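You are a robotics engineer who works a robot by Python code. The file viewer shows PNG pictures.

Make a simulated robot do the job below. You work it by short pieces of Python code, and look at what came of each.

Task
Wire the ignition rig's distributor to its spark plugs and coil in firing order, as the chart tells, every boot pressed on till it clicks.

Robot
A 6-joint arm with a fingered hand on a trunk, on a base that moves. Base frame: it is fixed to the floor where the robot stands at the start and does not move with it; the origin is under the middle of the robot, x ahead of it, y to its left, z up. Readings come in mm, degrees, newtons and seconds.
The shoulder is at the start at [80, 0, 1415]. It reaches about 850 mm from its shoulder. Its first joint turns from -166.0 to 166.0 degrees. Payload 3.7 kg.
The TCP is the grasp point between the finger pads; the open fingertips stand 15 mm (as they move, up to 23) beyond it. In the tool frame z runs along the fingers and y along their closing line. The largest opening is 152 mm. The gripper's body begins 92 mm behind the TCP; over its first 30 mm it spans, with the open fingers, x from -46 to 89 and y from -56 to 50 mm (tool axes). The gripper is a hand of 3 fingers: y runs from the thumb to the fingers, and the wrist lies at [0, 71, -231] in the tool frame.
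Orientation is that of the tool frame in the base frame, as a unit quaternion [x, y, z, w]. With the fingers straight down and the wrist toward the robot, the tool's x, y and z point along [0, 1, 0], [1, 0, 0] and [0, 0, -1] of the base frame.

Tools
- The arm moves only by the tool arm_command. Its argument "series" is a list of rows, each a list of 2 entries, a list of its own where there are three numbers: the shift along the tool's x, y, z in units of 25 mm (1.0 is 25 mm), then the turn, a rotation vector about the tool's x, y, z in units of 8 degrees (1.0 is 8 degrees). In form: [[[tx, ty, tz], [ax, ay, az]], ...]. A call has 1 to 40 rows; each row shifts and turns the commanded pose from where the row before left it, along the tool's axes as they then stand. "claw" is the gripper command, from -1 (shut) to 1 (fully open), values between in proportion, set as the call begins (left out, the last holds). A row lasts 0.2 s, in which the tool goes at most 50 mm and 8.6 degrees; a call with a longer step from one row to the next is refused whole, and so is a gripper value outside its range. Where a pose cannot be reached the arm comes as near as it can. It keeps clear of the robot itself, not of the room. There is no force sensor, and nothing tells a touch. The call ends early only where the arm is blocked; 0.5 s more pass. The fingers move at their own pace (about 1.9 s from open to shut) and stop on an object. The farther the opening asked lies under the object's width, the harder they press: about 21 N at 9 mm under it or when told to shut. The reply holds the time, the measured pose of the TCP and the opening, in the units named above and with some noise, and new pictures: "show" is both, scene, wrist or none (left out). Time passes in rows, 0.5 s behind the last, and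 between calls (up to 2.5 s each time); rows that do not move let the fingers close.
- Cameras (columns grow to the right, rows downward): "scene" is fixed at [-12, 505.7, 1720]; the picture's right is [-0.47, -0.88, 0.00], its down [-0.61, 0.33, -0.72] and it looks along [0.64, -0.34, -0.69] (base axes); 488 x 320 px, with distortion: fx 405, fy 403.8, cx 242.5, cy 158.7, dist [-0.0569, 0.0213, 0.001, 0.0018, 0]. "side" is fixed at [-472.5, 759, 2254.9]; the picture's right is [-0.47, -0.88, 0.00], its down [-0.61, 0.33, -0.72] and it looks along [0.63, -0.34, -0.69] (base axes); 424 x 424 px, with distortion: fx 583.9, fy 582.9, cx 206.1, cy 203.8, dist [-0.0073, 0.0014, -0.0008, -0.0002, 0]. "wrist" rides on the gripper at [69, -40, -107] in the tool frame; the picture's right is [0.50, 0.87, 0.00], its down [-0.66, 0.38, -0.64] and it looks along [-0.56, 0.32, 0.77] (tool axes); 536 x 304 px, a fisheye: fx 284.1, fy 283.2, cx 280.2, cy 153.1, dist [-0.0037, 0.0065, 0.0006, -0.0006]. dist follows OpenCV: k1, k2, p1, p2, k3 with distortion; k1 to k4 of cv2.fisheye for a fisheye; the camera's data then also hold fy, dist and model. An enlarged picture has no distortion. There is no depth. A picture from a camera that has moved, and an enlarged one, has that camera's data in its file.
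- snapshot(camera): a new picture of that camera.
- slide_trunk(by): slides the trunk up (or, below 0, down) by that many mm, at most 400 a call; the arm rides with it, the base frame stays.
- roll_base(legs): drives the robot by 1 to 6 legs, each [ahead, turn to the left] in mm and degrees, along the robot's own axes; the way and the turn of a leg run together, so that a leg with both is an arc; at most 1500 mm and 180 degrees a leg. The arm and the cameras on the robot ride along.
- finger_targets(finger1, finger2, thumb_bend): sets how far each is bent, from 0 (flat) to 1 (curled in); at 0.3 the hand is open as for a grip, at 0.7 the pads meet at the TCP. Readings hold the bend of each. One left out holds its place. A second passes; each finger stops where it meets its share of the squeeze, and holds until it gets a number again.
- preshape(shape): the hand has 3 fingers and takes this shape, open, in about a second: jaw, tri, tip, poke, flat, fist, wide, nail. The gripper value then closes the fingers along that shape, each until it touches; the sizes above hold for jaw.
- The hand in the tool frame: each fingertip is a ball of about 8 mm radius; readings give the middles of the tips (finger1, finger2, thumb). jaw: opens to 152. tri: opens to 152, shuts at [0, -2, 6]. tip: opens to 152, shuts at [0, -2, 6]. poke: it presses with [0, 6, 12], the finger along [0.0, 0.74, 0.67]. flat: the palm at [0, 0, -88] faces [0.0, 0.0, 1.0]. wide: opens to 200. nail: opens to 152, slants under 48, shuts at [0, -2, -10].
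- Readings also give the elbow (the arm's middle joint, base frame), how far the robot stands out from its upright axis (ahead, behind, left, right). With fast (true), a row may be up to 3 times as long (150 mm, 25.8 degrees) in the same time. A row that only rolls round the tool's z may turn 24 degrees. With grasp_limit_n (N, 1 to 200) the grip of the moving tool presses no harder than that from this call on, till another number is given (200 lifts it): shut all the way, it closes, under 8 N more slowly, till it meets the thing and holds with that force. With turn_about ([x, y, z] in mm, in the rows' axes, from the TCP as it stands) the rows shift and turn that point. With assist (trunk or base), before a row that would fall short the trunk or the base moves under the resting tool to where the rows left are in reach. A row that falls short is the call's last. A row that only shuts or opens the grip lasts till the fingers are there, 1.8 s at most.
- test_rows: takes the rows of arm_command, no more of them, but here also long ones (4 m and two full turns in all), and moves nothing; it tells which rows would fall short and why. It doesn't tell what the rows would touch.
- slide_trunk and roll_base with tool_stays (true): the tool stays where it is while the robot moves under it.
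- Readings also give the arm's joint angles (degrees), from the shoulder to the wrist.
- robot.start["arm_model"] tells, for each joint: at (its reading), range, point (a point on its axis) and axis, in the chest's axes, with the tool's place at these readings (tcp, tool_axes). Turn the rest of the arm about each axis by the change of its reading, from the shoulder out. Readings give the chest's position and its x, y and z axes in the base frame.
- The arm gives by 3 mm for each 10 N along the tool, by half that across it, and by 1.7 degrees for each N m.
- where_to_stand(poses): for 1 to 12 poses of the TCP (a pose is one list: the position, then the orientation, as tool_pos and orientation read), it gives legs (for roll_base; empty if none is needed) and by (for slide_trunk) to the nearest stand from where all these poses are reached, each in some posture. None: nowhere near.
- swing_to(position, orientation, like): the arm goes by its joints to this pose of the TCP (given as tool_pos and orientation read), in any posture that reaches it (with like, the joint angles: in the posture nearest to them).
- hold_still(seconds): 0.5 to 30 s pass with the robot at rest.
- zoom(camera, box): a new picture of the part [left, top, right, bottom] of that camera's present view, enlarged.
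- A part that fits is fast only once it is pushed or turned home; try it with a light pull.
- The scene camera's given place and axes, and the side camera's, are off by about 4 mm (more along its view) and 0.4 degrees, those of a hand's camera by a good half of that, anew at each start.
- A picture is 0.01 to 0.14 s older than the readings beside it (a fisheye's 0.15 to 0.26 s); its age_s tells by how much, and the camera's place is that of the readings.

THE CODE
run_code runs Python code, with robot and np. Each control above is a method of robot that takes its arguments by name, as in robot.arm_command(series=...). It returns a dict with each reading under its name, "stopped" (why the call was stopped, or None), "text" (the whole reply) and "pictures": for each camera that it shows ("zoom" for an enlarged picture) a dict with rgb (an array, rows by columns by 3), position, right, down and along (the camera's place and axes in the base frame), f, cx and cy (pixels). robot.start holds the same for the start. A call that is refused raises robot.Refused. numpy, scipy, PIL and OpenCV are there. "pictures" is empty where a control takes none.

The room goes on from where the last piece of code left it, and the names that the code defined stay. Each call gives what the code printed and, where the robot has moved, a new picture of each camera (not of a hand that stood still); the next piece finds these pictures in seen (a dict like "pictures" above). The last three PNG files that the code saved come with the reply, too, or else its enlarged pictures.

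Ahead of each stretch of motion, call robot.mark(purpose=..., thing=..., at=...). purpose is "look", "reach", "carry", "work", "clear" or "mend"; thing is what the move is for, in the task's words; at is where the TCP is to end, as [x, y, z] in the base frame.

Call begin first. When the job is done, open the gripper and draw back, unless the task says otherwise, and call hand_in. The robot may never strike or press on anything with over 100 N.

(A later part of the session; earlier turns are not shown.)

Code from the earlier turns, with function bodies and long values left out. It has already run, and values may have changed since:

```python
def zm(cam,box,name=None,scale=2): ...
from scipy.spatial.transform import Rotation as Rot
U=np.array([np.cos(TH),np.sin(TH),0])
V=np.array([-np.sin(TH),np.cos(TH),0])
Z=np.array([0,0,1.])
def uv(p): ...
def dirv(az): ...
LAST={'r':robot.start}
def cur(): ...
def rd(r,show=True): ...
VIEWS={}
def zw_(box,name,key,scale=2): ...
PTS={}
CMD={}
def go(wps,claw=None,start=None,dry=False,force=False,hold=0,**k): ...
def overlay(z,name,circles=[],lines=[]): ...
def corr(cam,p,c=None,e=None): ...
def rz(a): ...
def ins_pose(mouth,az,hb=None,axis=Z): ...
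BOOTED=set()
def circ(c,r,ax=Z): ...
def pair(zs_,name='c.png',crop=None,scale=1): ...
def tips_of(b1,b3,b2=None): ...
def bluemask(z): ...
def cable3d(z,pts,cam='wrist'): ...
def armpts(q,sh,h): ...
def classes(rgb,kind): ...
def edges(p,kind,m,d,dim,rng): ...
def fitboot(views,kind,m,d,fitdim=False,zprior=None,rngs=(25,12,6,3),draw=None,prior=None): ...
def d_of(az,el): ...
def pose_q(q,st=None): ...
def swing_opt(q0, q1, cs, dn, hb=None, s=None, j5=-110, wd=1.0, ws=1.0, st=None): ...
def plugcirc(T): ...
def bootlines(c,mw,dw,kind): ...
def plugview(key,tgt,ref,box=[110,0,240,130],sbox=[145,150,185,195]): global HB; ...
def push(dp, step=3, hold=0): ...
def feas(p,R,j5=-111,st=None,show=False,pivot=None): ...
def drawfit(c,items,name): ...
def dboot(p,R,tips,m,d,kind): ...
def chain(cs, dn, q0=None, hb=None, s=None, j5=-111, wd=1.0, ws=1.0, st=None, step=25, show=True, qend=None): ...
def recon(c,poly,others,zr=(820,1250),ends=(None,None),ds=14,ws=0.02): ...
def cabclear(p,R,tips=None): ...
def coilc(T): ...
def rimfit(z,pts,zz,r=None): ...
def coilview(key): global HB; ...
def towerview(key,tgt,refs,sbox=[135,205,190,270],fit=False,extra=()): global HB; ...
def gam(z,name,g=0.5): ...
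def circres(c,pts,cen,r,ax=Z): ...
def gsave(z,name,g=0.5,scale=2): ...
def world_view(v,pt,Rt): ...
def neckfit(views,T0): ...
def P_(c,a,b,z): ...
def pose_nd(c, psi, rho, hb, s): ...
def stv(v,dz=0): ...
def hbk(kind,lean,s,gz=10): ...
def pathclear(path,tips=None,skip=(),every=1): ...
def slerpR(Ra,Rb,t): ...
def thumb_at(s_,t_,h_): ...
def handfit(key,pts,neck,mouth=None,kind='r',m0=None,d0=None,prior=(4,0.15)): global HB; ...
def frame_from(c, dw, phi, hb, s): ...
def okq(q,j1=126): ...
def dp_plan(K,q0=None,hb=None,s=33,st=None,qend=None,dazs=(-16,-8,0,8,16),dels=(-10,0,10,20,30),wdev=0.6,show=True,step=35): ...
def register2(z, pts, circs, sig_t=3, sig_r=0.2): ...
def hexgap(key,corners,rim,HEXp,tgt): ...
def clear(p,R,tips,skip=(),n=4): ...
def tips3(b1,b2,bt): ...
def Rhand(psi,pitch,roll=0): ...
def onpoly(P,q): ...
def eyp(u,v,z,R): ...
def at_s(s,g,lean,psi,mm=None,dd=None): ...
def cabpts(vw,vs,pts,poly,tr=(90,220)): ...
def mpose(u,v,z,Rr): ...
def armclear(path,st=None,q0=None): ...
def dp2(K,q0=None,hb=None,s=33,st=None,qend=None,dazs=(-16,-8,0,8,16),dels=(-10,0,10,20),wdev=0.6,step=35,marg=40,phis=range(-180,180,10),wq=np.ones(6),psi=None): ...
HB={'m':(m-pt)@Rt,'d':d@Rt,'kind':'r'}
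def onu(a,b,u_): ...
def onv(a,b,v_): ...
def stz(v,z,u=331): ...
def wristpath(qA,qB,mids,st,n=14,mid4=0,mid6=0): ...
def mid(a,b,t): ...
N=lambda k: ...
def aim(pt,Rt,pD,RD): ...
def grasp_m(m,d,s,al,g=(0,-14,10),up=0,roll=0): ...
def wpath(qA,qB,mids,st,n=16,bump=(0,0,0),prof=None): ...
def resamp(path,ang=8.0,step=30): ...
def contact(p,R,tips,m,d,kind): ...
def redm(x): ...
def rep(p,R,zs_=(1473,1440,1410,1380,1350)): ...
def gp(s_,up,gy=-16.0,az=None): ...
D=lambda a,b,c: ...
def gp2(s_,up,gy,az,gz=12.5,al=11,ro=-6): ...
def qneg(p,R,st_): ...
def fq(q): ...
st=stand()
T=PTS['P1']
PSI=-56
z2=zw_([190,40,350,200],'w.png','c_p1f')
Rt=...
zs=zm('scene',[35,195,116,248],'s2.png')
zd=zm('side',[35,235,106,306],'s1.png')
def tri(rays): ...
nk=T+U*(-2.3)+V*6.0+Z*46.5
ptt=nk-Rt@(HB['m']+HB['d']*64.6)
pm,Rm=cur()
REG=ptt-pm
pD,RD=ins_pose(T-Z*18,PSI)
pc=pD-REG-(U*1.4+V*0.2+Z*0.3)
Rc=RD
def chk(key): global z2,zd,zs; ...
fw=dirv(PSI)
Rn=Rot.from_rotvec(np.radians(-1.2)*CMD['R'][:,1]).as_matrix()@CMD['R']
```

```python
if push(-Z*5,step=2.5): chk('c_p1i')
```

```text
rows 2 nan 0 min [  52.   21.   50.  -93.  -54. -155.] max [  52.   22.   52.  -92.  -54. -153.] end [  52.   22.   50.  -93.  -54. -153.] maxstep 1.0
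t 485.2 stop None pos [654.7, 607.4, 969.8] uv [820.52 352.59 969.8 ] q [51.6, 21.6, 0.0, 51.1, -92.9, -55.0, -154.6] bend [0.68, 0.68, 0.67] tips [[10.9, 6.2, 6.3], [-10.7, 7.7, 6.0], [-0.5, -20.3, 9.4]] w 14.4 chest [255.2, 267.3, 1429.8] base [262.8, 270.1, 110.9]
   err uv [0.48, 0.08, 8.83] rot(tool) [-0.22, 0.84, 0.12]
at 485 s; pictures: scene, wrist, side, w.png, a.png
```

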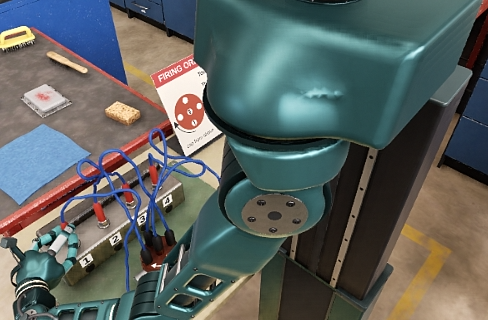

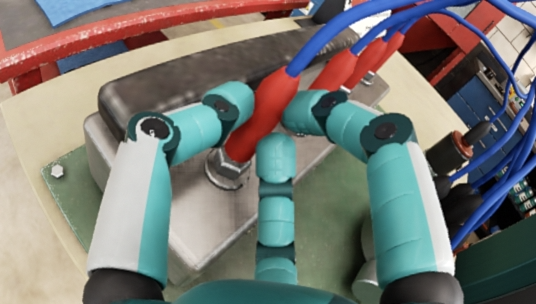

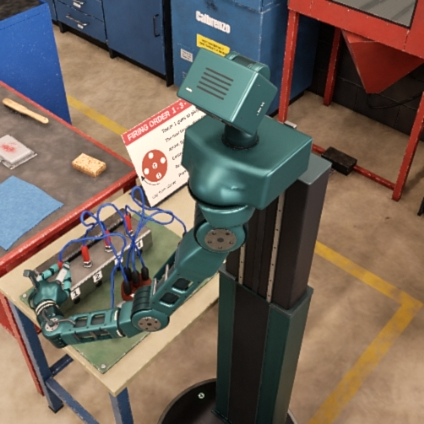

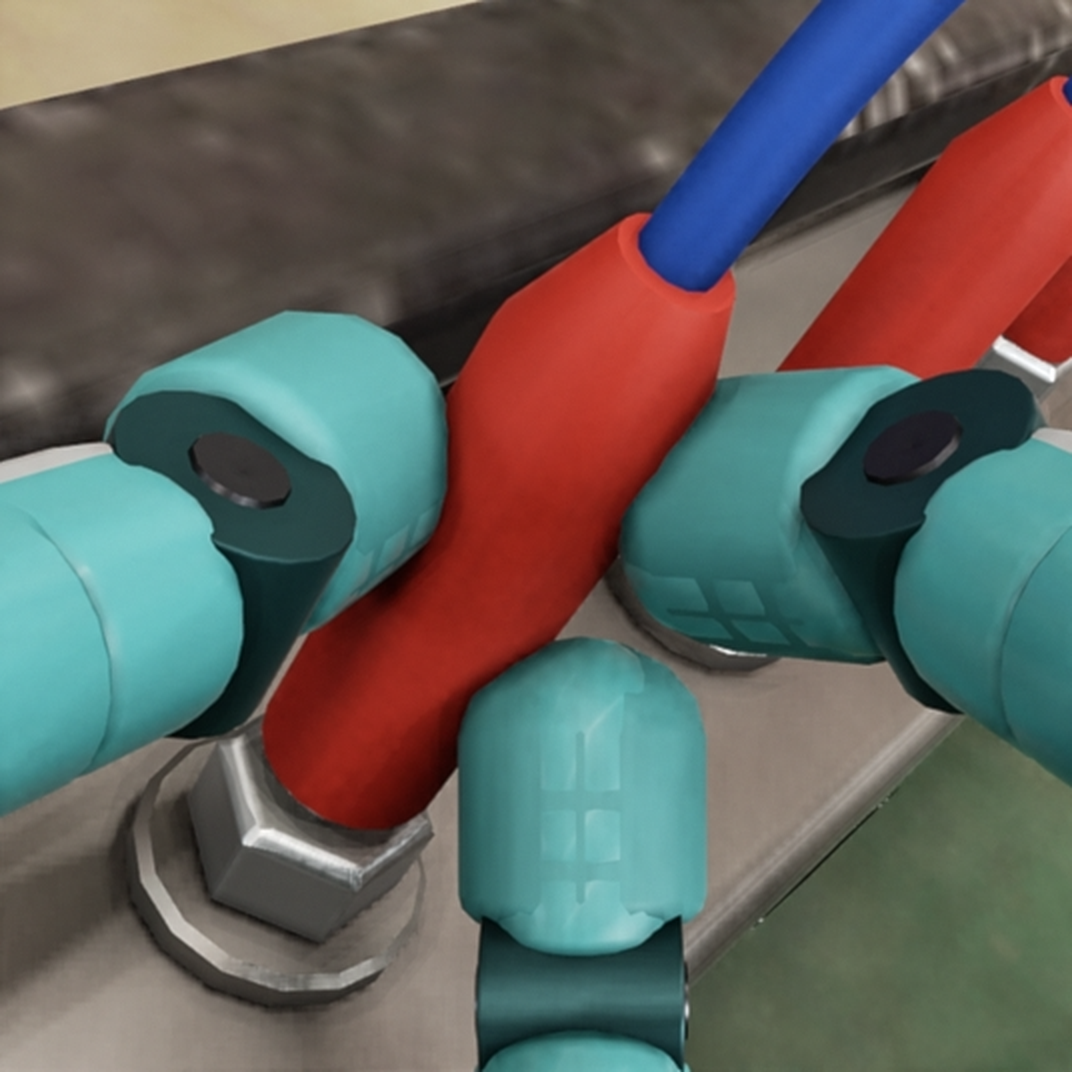

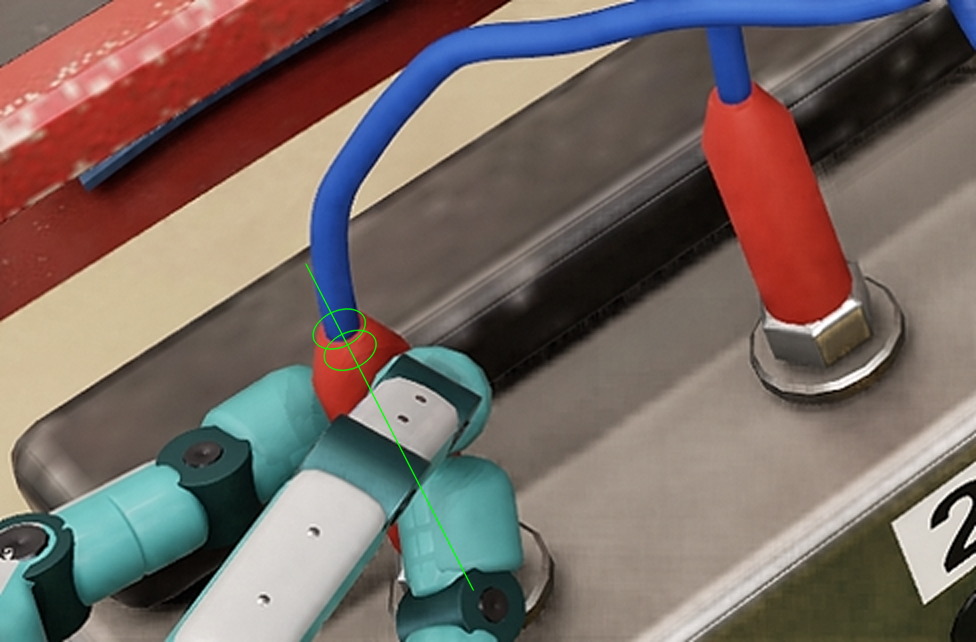

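```python
if push(-Z*3,step=1.5): chk('c_p1j')
```

```text
rows 2 nan 0 min [  52.   22.   47.  -95.  -54. -152.] max [  52.   23.   48.  -94.  -54. -151.] end [  52.   23.   47.  -95.  -54. -151.] maxstep 1.0
t 485.9 stop None pos [654.7, 607.7, 964.9] uv [820.62 352.87 964.9 ] q [51.6, 21.8, 0.0, 49.7, -93.6, -55.0, -153.3] bend [0.68, 0.68, 0.67] tips [[9.3, 6.4, 5.2], [-11.0, 5.9, 6.2], [-0.5, -20.3, 9.4]] w 14.2 chest [255.3, 267.9, 1428.8] base [262.8, 270.1, 110.9]
   err uv [0.58, 0.37, 6.93] rot(tool) [-0.17, 0.73, 0.16]
at 486 s; pictures: scene, wrist, side, w.png, a.png
```

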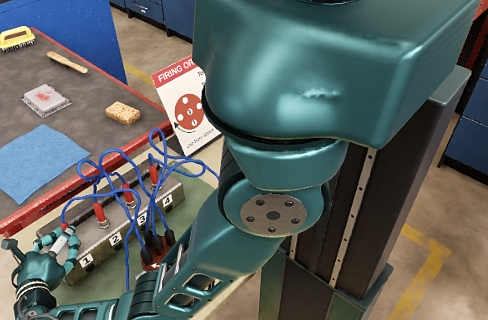

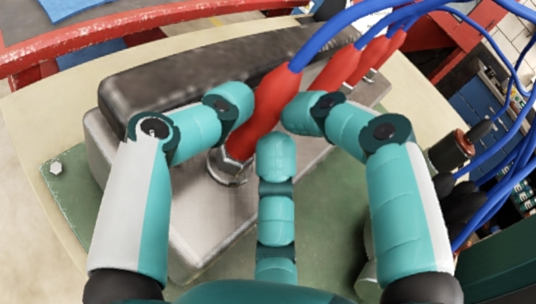

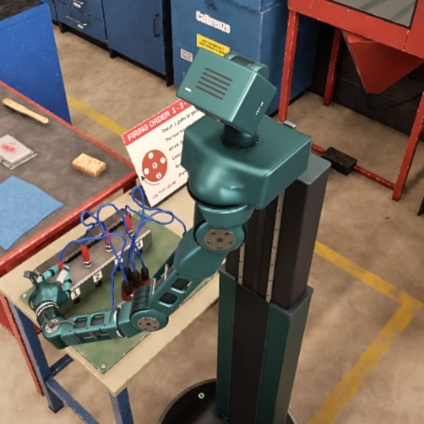

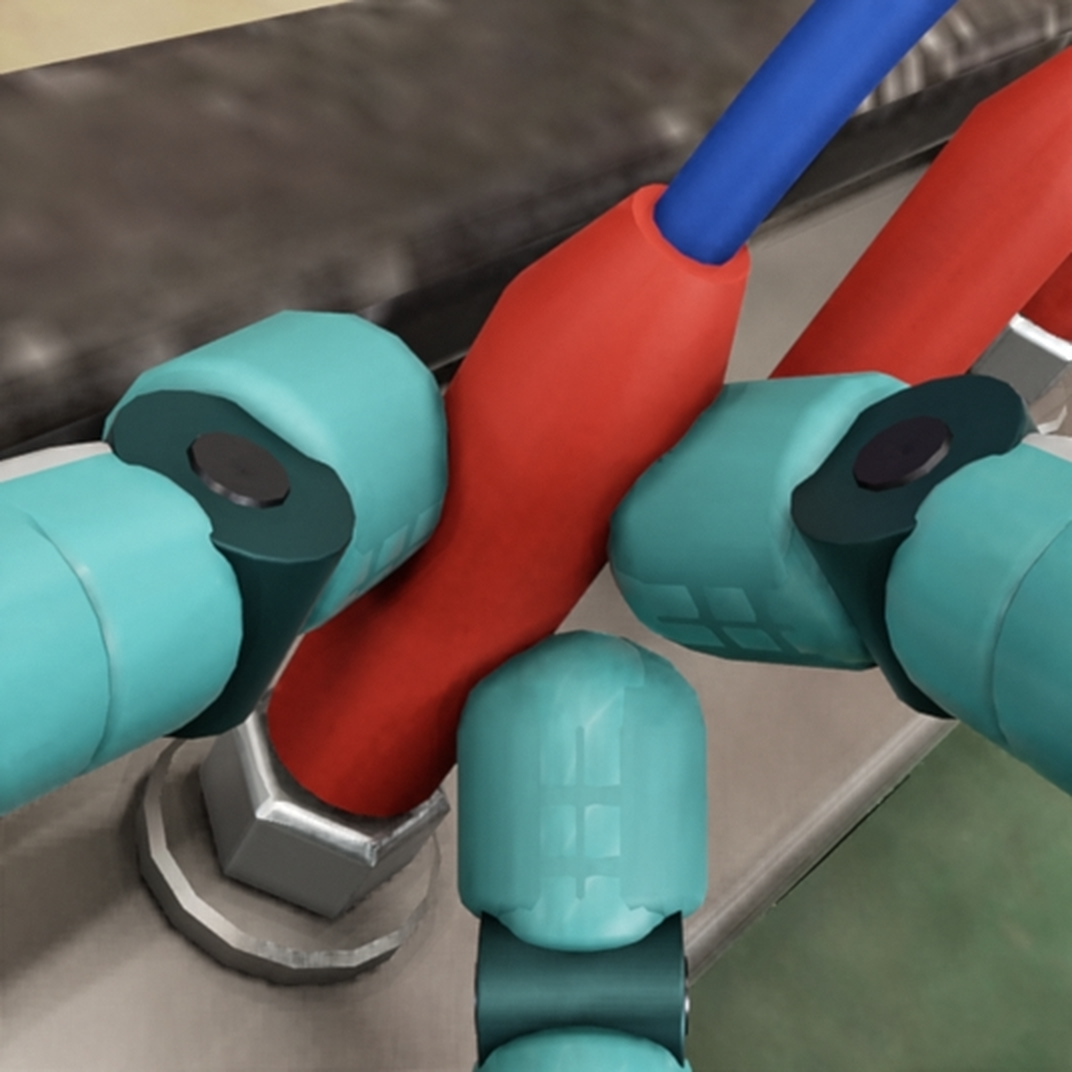

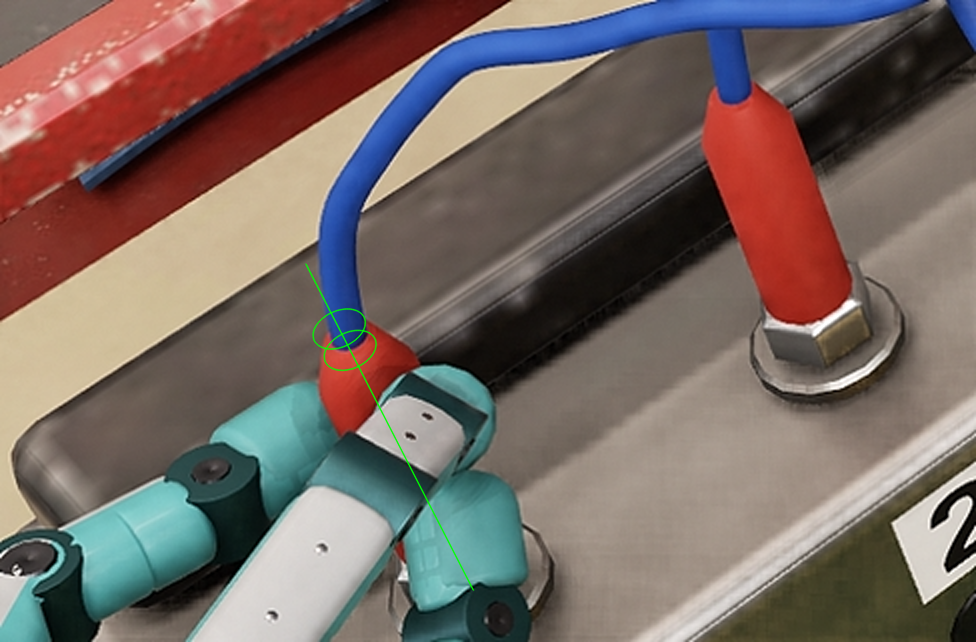

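```python
z1=zw_([200,120,270,190],'w.png','c_p1k'); zd=zm('side',[35,235,106,306],'s1.png')
print([k for k in VIEWS if 'p2' in k.lower() or 'p3' in k.lower() or 'p4' in k.lower()])
print(list(VIEWS.keys())[-70:])
```

```text
['c_p2', 'c_p3', 'c_p4', 'c_flip2']
['h1', 'h2', 'h5', 'pa', 'pb', 'a_g1', 'a_g2', 'a_g3', 'c_s', 'c_d', 'c_w', 'a_h1', 'a_h1b', 'a_h1c', 'a_h2b', 'a_h2c', 'a_h2d', 'a_h2e', 'a_h3b', 'a_h3c', 'a_h4b', 'a_h4c', 'a_h5b', 'a_h5c', 'a_h6b', 'a_h6c', 'a_fin_s', 'a_fin_d', 'a_out', 'a_out2', 'c_p1', 'c_p1b', 'c_p2', 'c_p3', 'c_g1', 'c_g2', 'c_p4', 'c_p5', 'c_g3', 'c_g4', 'c_g5', 'c_g6', 'c_g7', 'c_g8', 'c_f_s', 'c_f_d', 'c_f_s2', 'c_q1', 'c_q1b', 'c_q2', 'c_q3', 'c_q4', 'c_q5', 'c_q6', 'c_q7', 'c_r1', 'c_r2', 'c_r3', 'c_flip1', 'c_flip2', 'c_p1a', 'c_p1c', 'c_p1d', 'c_p1e', 'c_p1f', 'c_p1g', 'c_p1h', 'c_p1i', 'c_p1j', 'c_p1k']
at 486 s; pictures: w.png, s1.png
```

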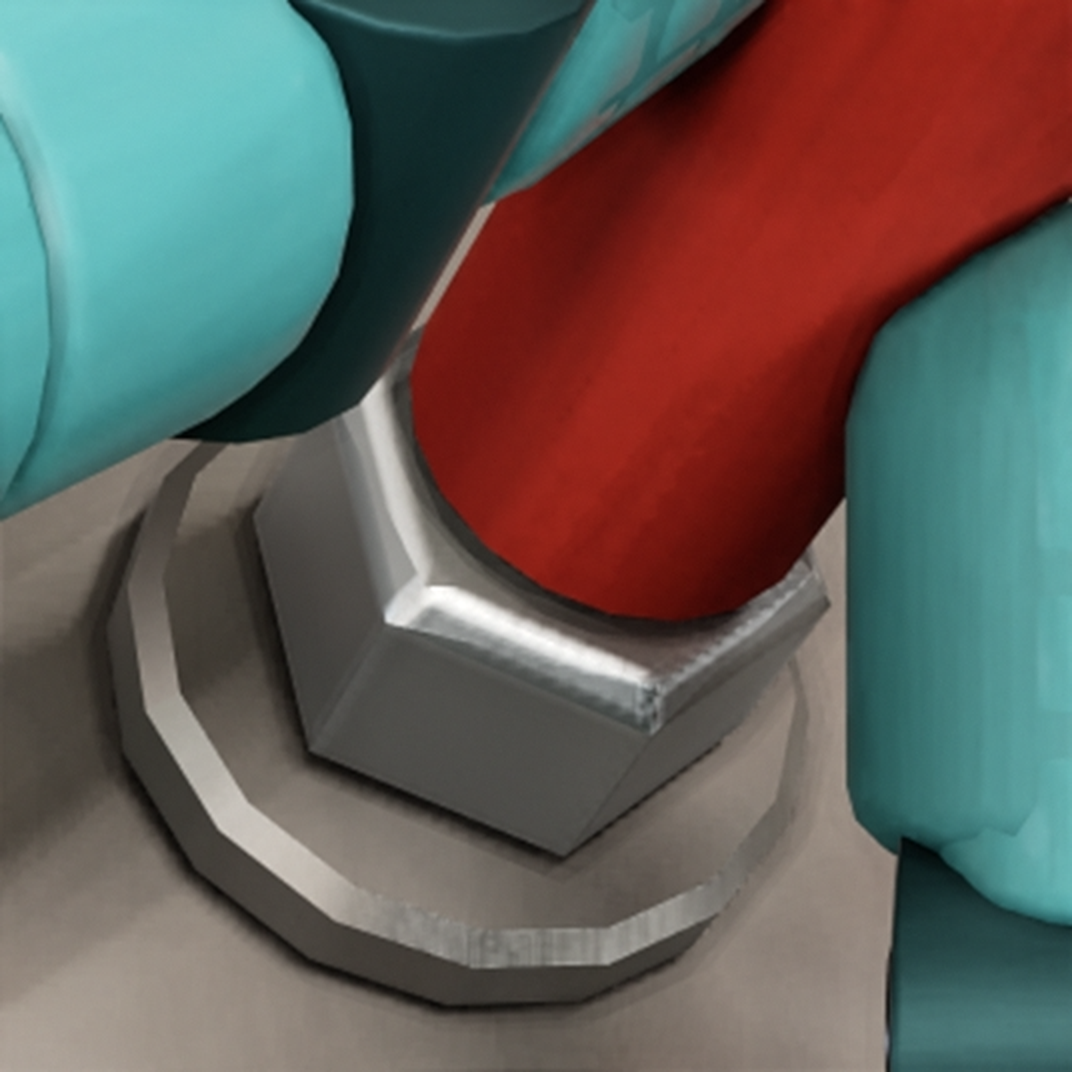

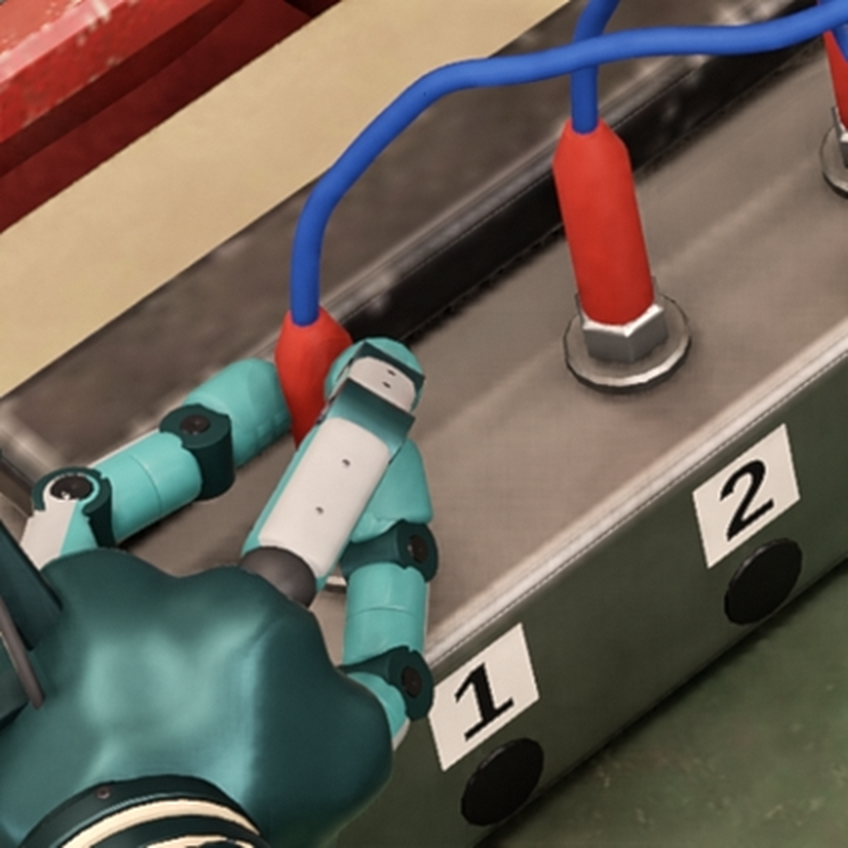

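```python
if push(-Z*3,step=1.5): chk('c_p1l'); z1=zw_([200,120,270,190],'b.png','c_p1m')
```

```text
rows 2 nan 0 min [  52.   23.   46.  -95.  -55. -151.] max [  52.   23.   48.  -94.  -54. -150.] end [  52.   23.   46.  -95.  -55. -150.] maxstep 1.0
t 486.6 stop None pos [654.9, 607.2, 962.6] uv [820.64 352.33 962.6 ] q [51.5, 22.4, 0.0, 47.8, -94.7, -55.3, -151.7] bend [0.69, 0.68, 0.67] tips [[9.3, 6.4, 5.2], [-11.0, 5.9, 6.2], [-0.5, -20.3, 9.4]] w 14.3 chest [256.1, 269.0, 1429.3] base [262.8, 270.1, 110.9]
   err uv [0.6, -0.17, 7.63] rot(tool) [-0.17, 0.94, 0.06]
at 487 s; pictures: scene, wrist, side, w.png, a.png, b.png
```

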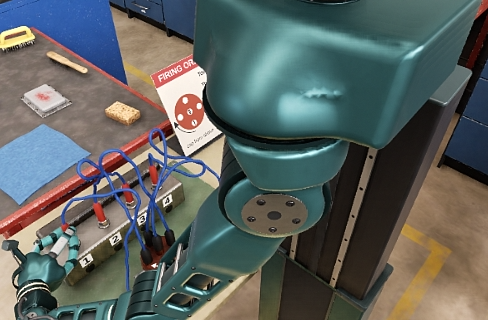

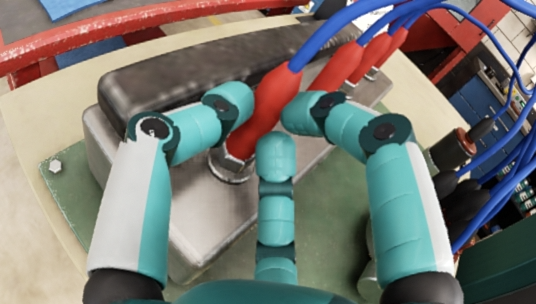

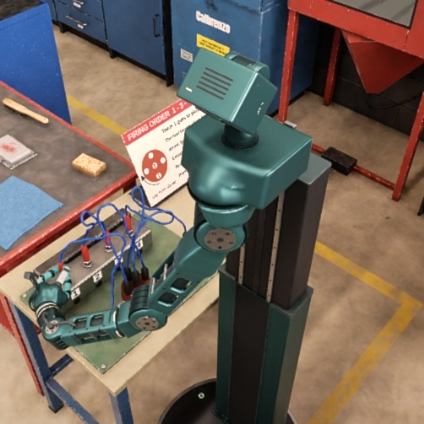

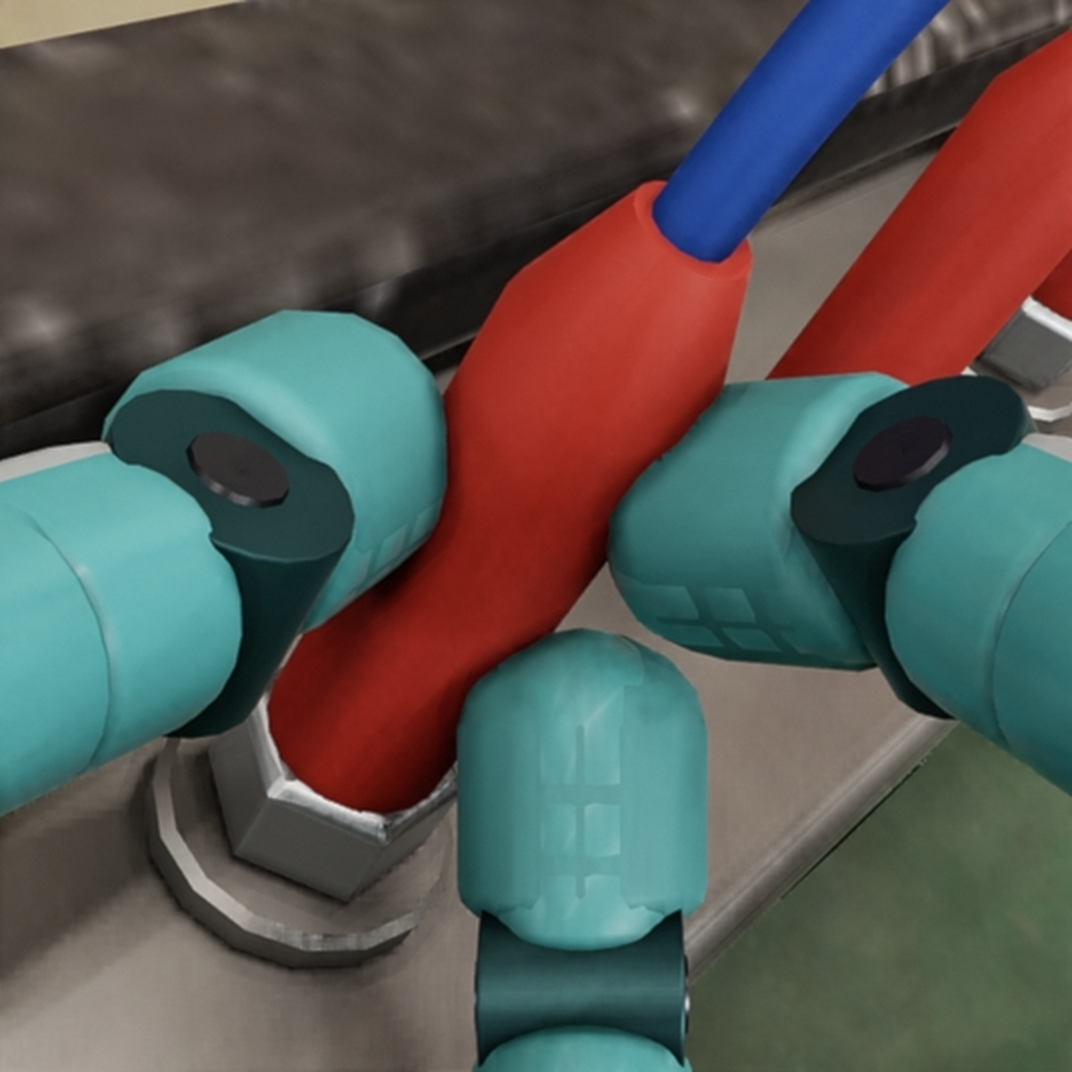

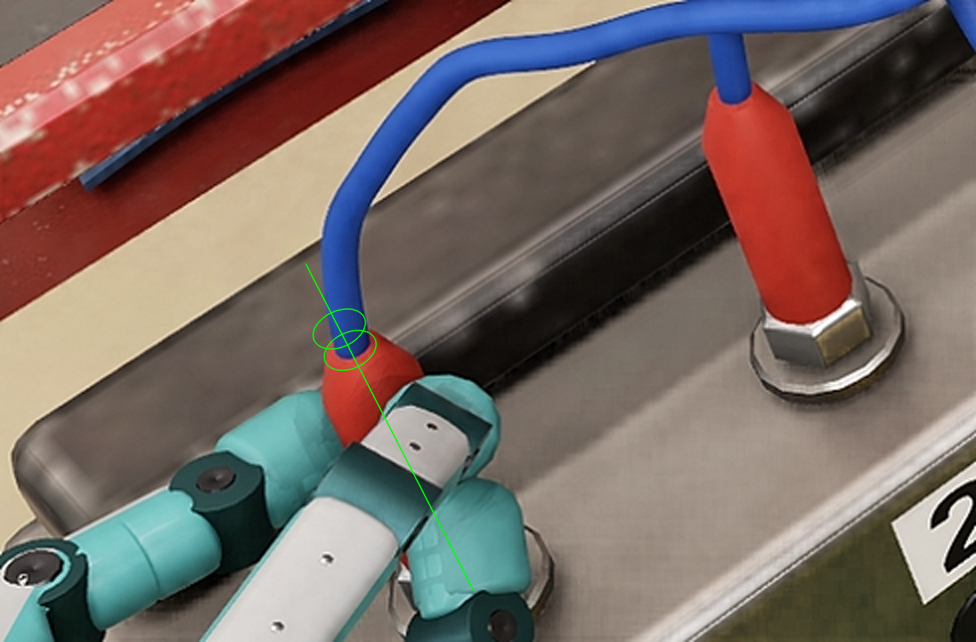

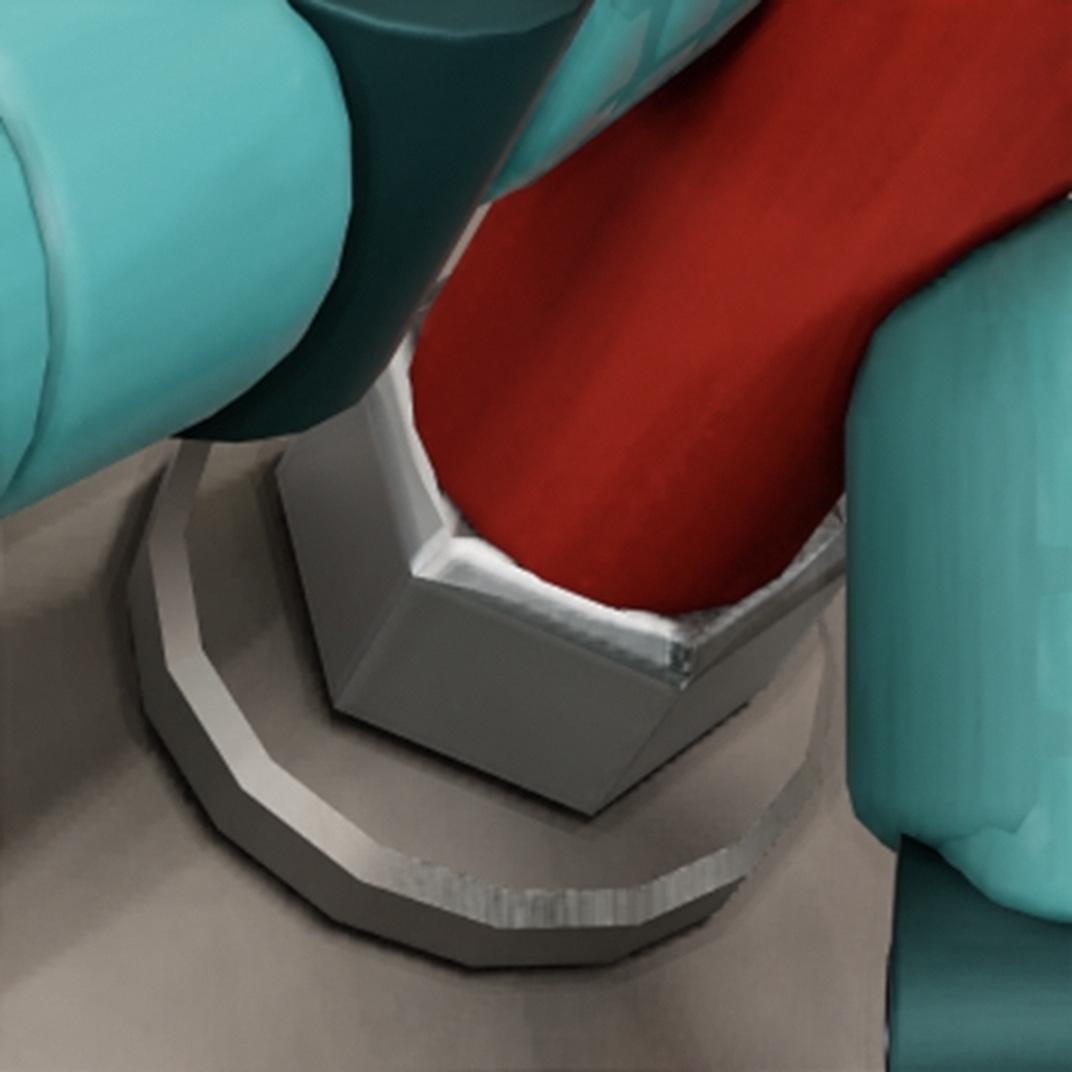

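```python
robot.mark(purpose='work',thing='light pull on red boot of lead 1',at=(CMD['p']+Z*12).round().tolist())
if push(Z*12,step=4): chk('c_p1n'); z1=zw_([200,120,270,190],'b.png','c_p1o')
```

```text
rows 3 nan 0 min [  52.   21.   47.  -95.  -55. -155.] max [  52.   23.   52.  -92.  -54. -150.] end [  52.   21.   52.  -92.  -54. -155.] maxstep 2.0
t 487.6 stop None pos [653.2, 607.8, 966.5] uv [819.24 353.47 966.5 ] q [51.6, 21.0, 0.0, 52.2, -91.4, -54.7, -155.5] bend [0.68, 0.67, 0.67] tips [[10.1, 5.8, 7.6], [-10.3, 7.2, 6.8], [0.2, -20.0, 10.3]] w 13.5 chest [257.8, 271.1, 1429.6] base [262.8, 270.1, 110.9]
   err uv [-0.8, 0.96, -0.47] rot(tool) [-0.26, -0.22, -0.31]
at 488 s; pictures: scene, wrist, side, w.png, a.png, b.png
```

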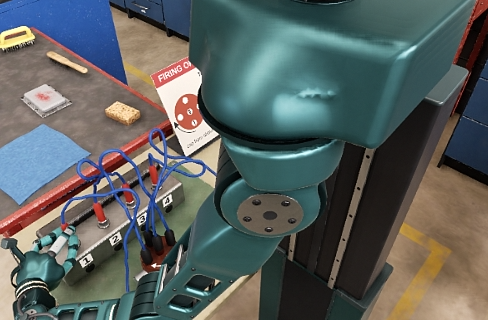

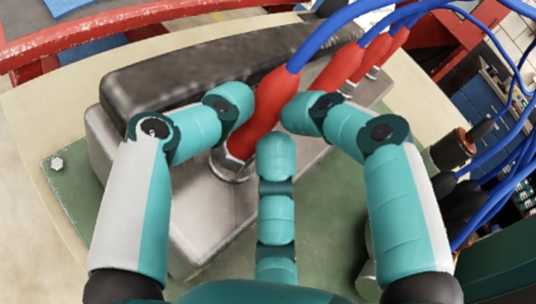

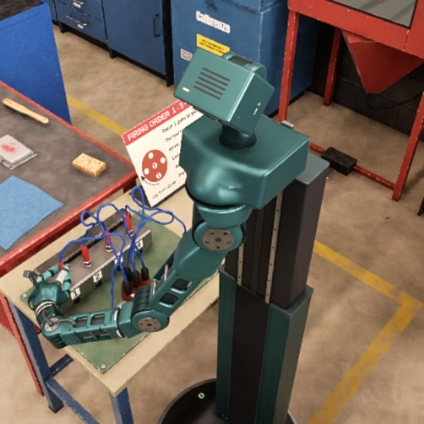

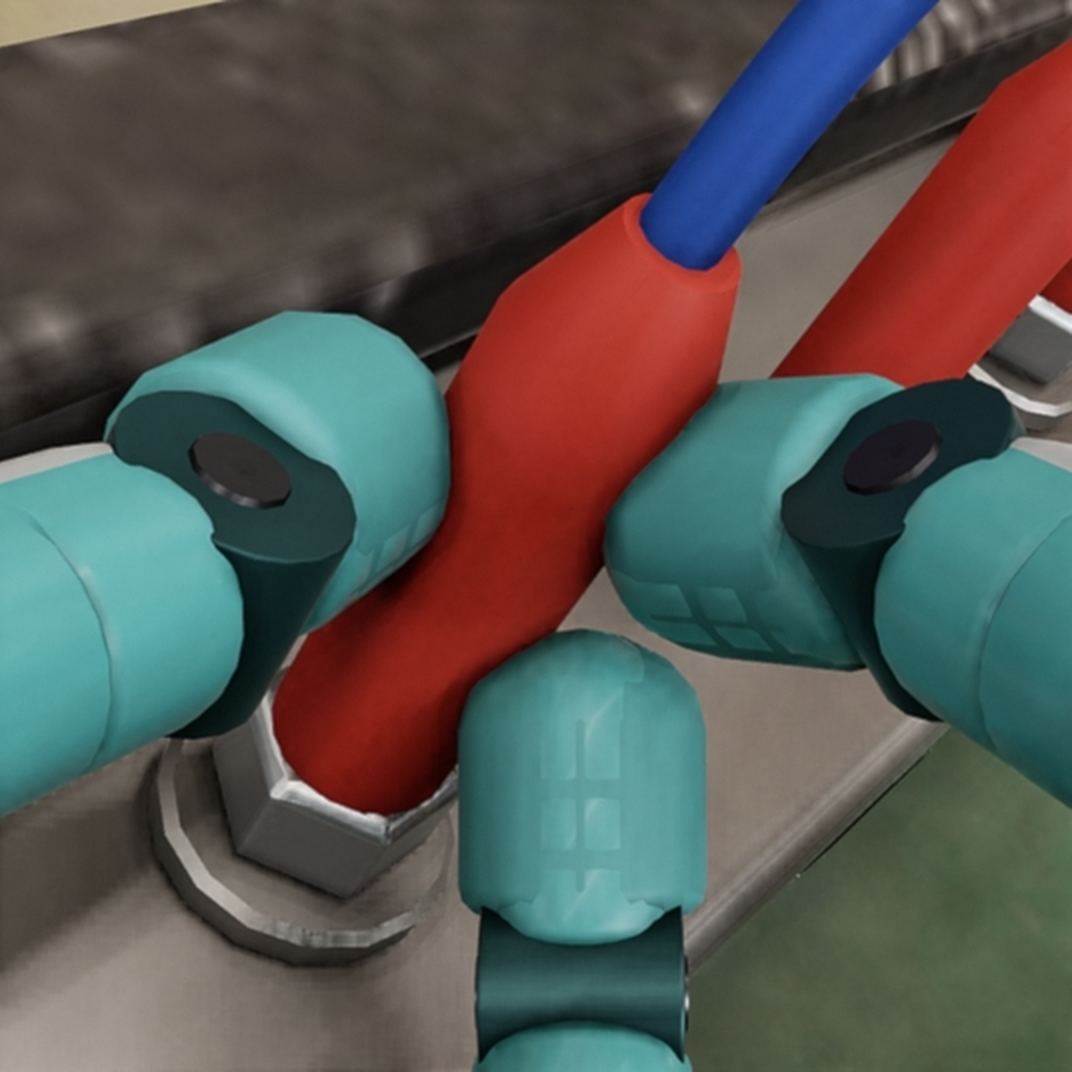

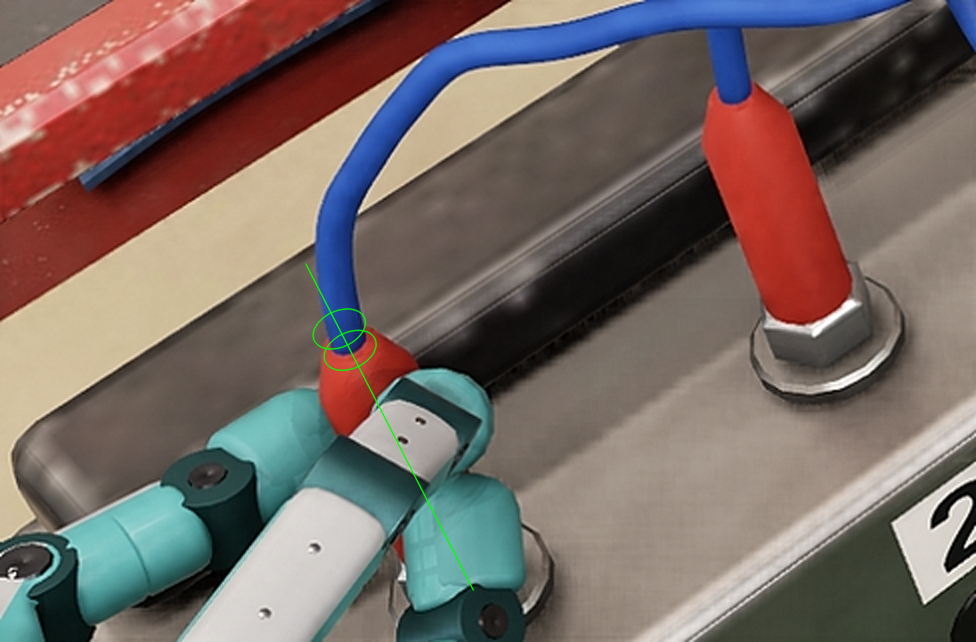

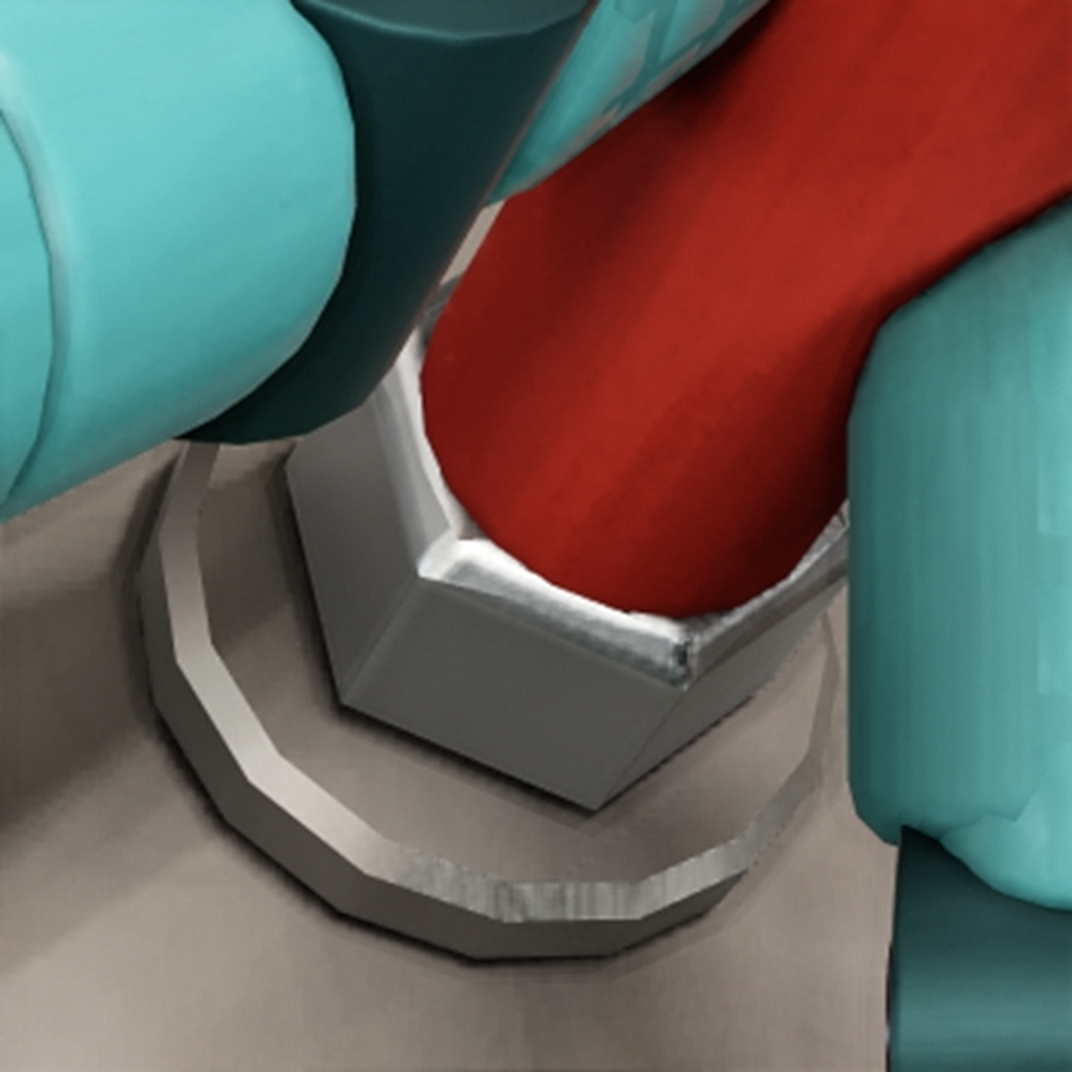

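```python
if push(Z*3.5,step=2): chk('c_p1p'); z1=zw_([200,120,270,190],'b.png','c_p1q')
```

```text
rows 2 nan 0 min [  52.   20.   53.  -92.  -54. -157.] max [  52.   21.   54.  -91.  -54. -155.] end [  52.   20.   54.  -91.  -54. -157.] maxstep 1.0
t 488.3 stop None pos [654.6, 608.3, 966.4] uv [820.73 353.47 966.4 ] q [51.7, 20.7, 0.0, 53.4, -90.5, -54.5, -156.6] bend [0.68, 0.67, 0.67] tips [[10.1, 5.8, 7.6], [-11.7, 6.7, 7.1], [0.2, -20.0, 10.3]] w 12.8 chest [258.7, 271.4, 1428.4] base [262.8, 270.1, 110.9]
   err uv [0.69, 0.96, -4.07] rot(tool) [-0.13, -0.53, -0.43]
at 488 s; pictures: scene, wrist, side, w.png, a.png, b.png
```

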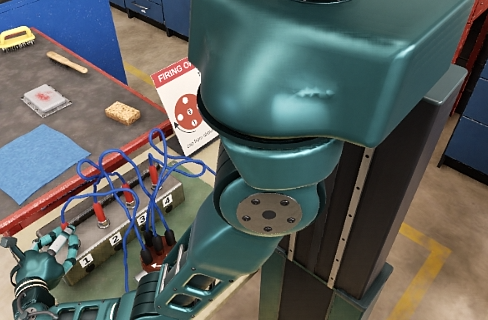

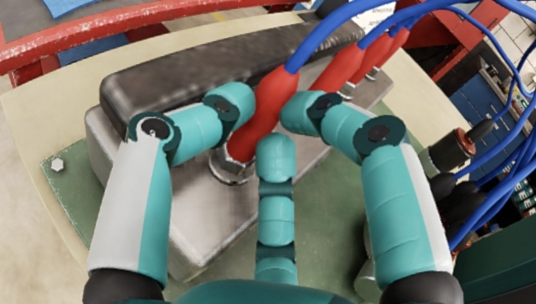

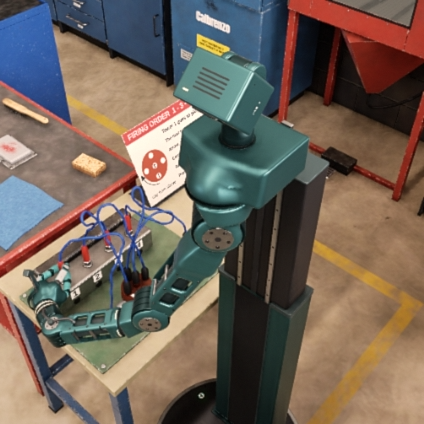

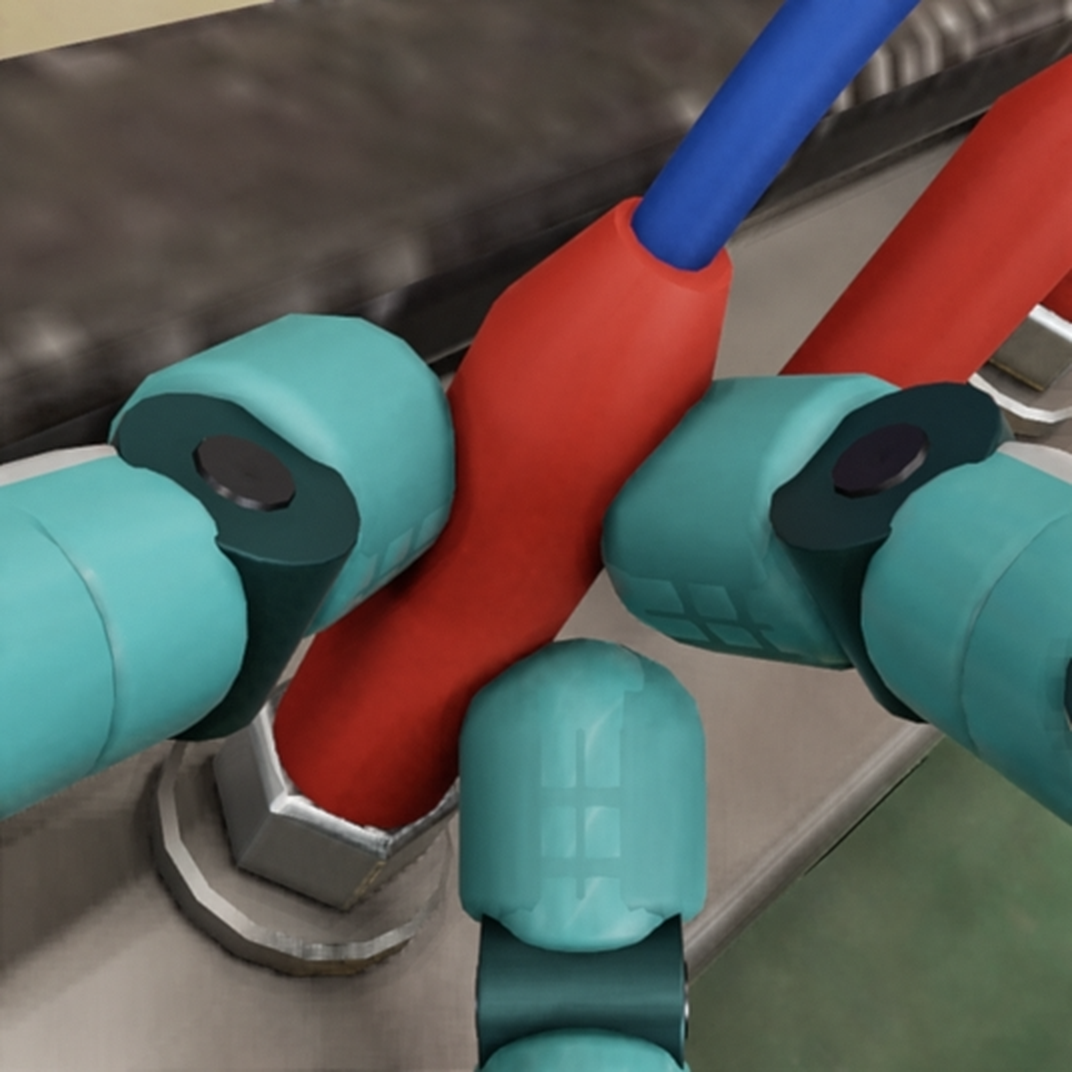

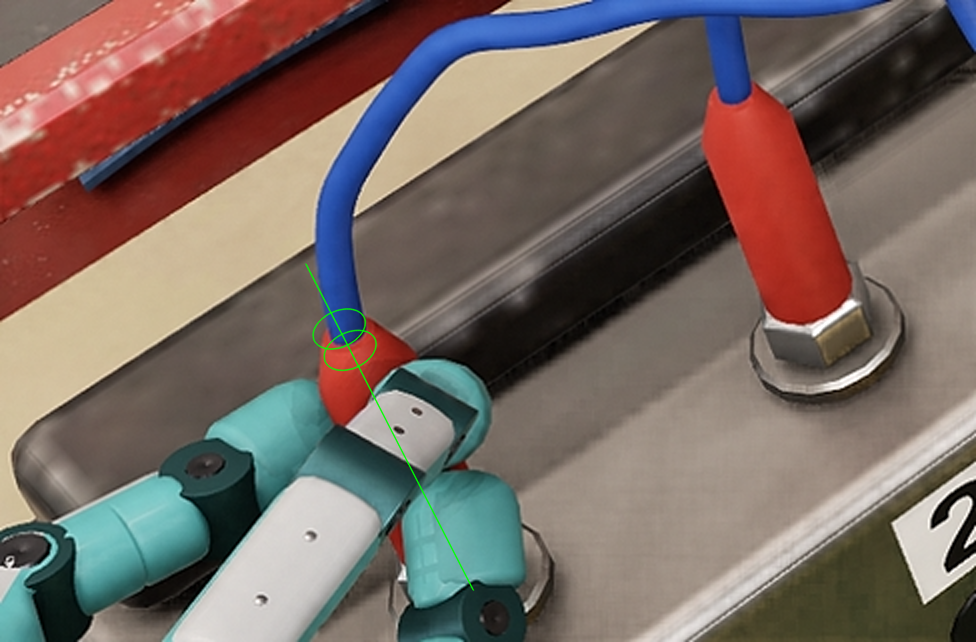

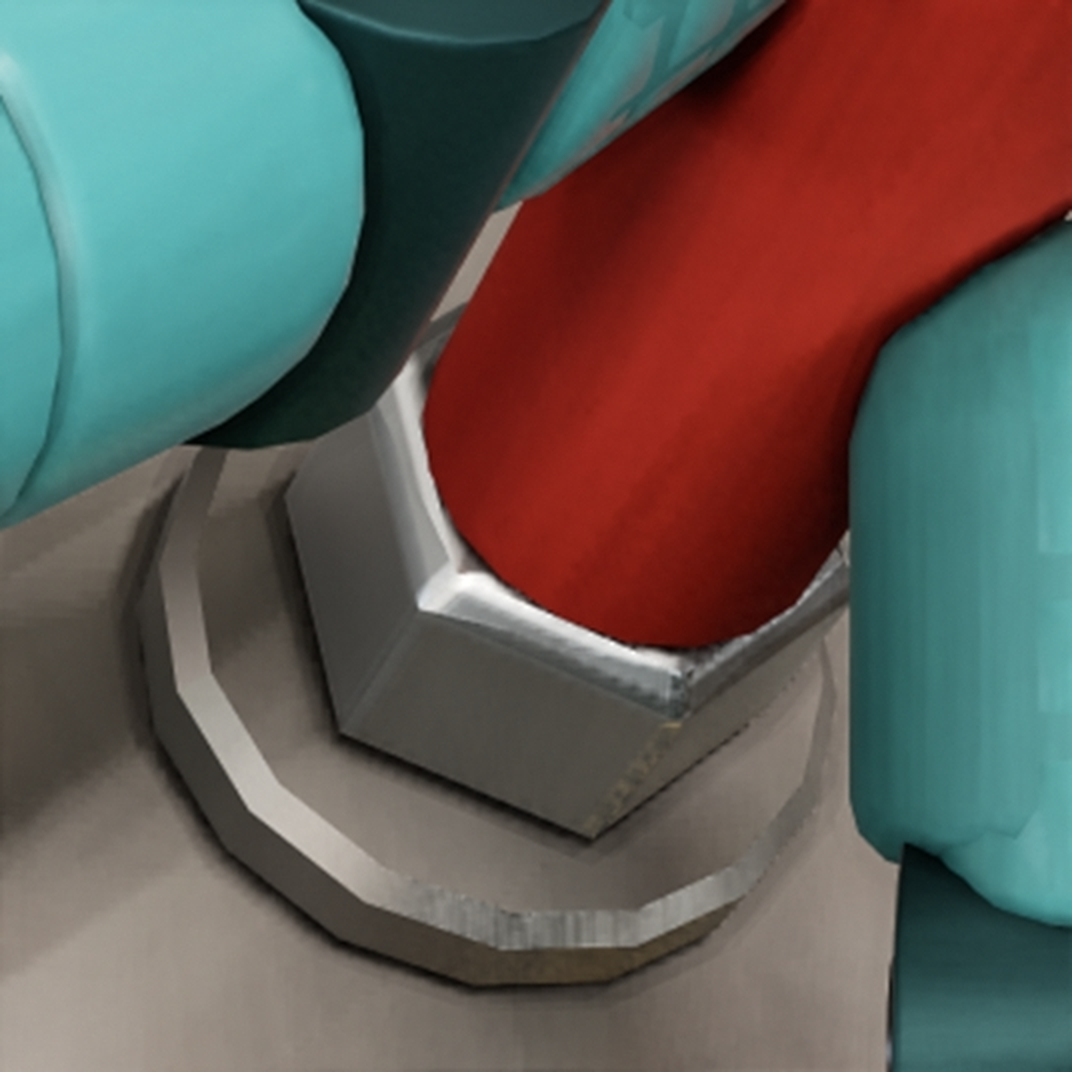

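```python
BOOTED.add('P1') if isinstance(BOOTED,set) else BOOTED.append('P1')
pR=CMD['p']-Z*3.5-dirv(PSI)*55+Z*12
robot.mark(purpose='clear',thing='red boot of lead 1',at=pR.round().tolist())
if push(-Z*3.5,step=3.5):
    r=robot.finger_targets(finger1=0.655,finger2=0.655,thumb_bend=0.56); LAST['r']=r; rd(r)
    chk('c_p1r')
    print(qneg(pR,CMD['R'],st), qneg(pR-Z*12,CMD['R'],st))
```

```text
rows 1 nan 0 min [  52.   20.   54.  -91.  -54. -157.] max [  52.   20.   55.  -91.  -54. -156.] end [  52.   20.   54.  -91.  -54. -156.] maxstep 1.0
t 489.0 stop None pos [654.6, 608.2, 966.1] uv [820.69 353.37 966.1 ] q [51.7, 21.2, 0.0, 52.1, -91.4, -54.5, -155.6] bend [0.68, 0.67, 0.67] tips [[10.1, 5.8, 7.6], [-11.7, 6.7, 7.1], [0.2, -20.0, 10.3]] w 12.9 chest [257.2, 270.8, 1429.6] base [262.8, 270.1, 110.9]
   err uv [0.65, 0.87, -0.87] rot(tool) [-0.35, -0.19, -0.38]
t 490.2 stop None pos [655.1, 608.2, 967.2] uv [821.16 353.21 967.2 ] q [51.7, 21.0, 0.0, 52.7, -91.3, -54.5, -155.9] bend [0.65, 0.66, 0.55] tips [[14.6, 7.8, 6.6], [-12.2, 7.4, 8.3], [0.2, -41.1, 8.3]] w 36.9 chest [258.3, 270.5, 1430.2] base [262.8, 270.1, 110.9]
[  43.93   21.39   54.46  -88.23  -61.91 -158.18] [  43.93   22.68   49.48  -90.21  -61.85 -153.99]
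at 490 s; pictures: scene, wrist, side, w.png, a.png
```

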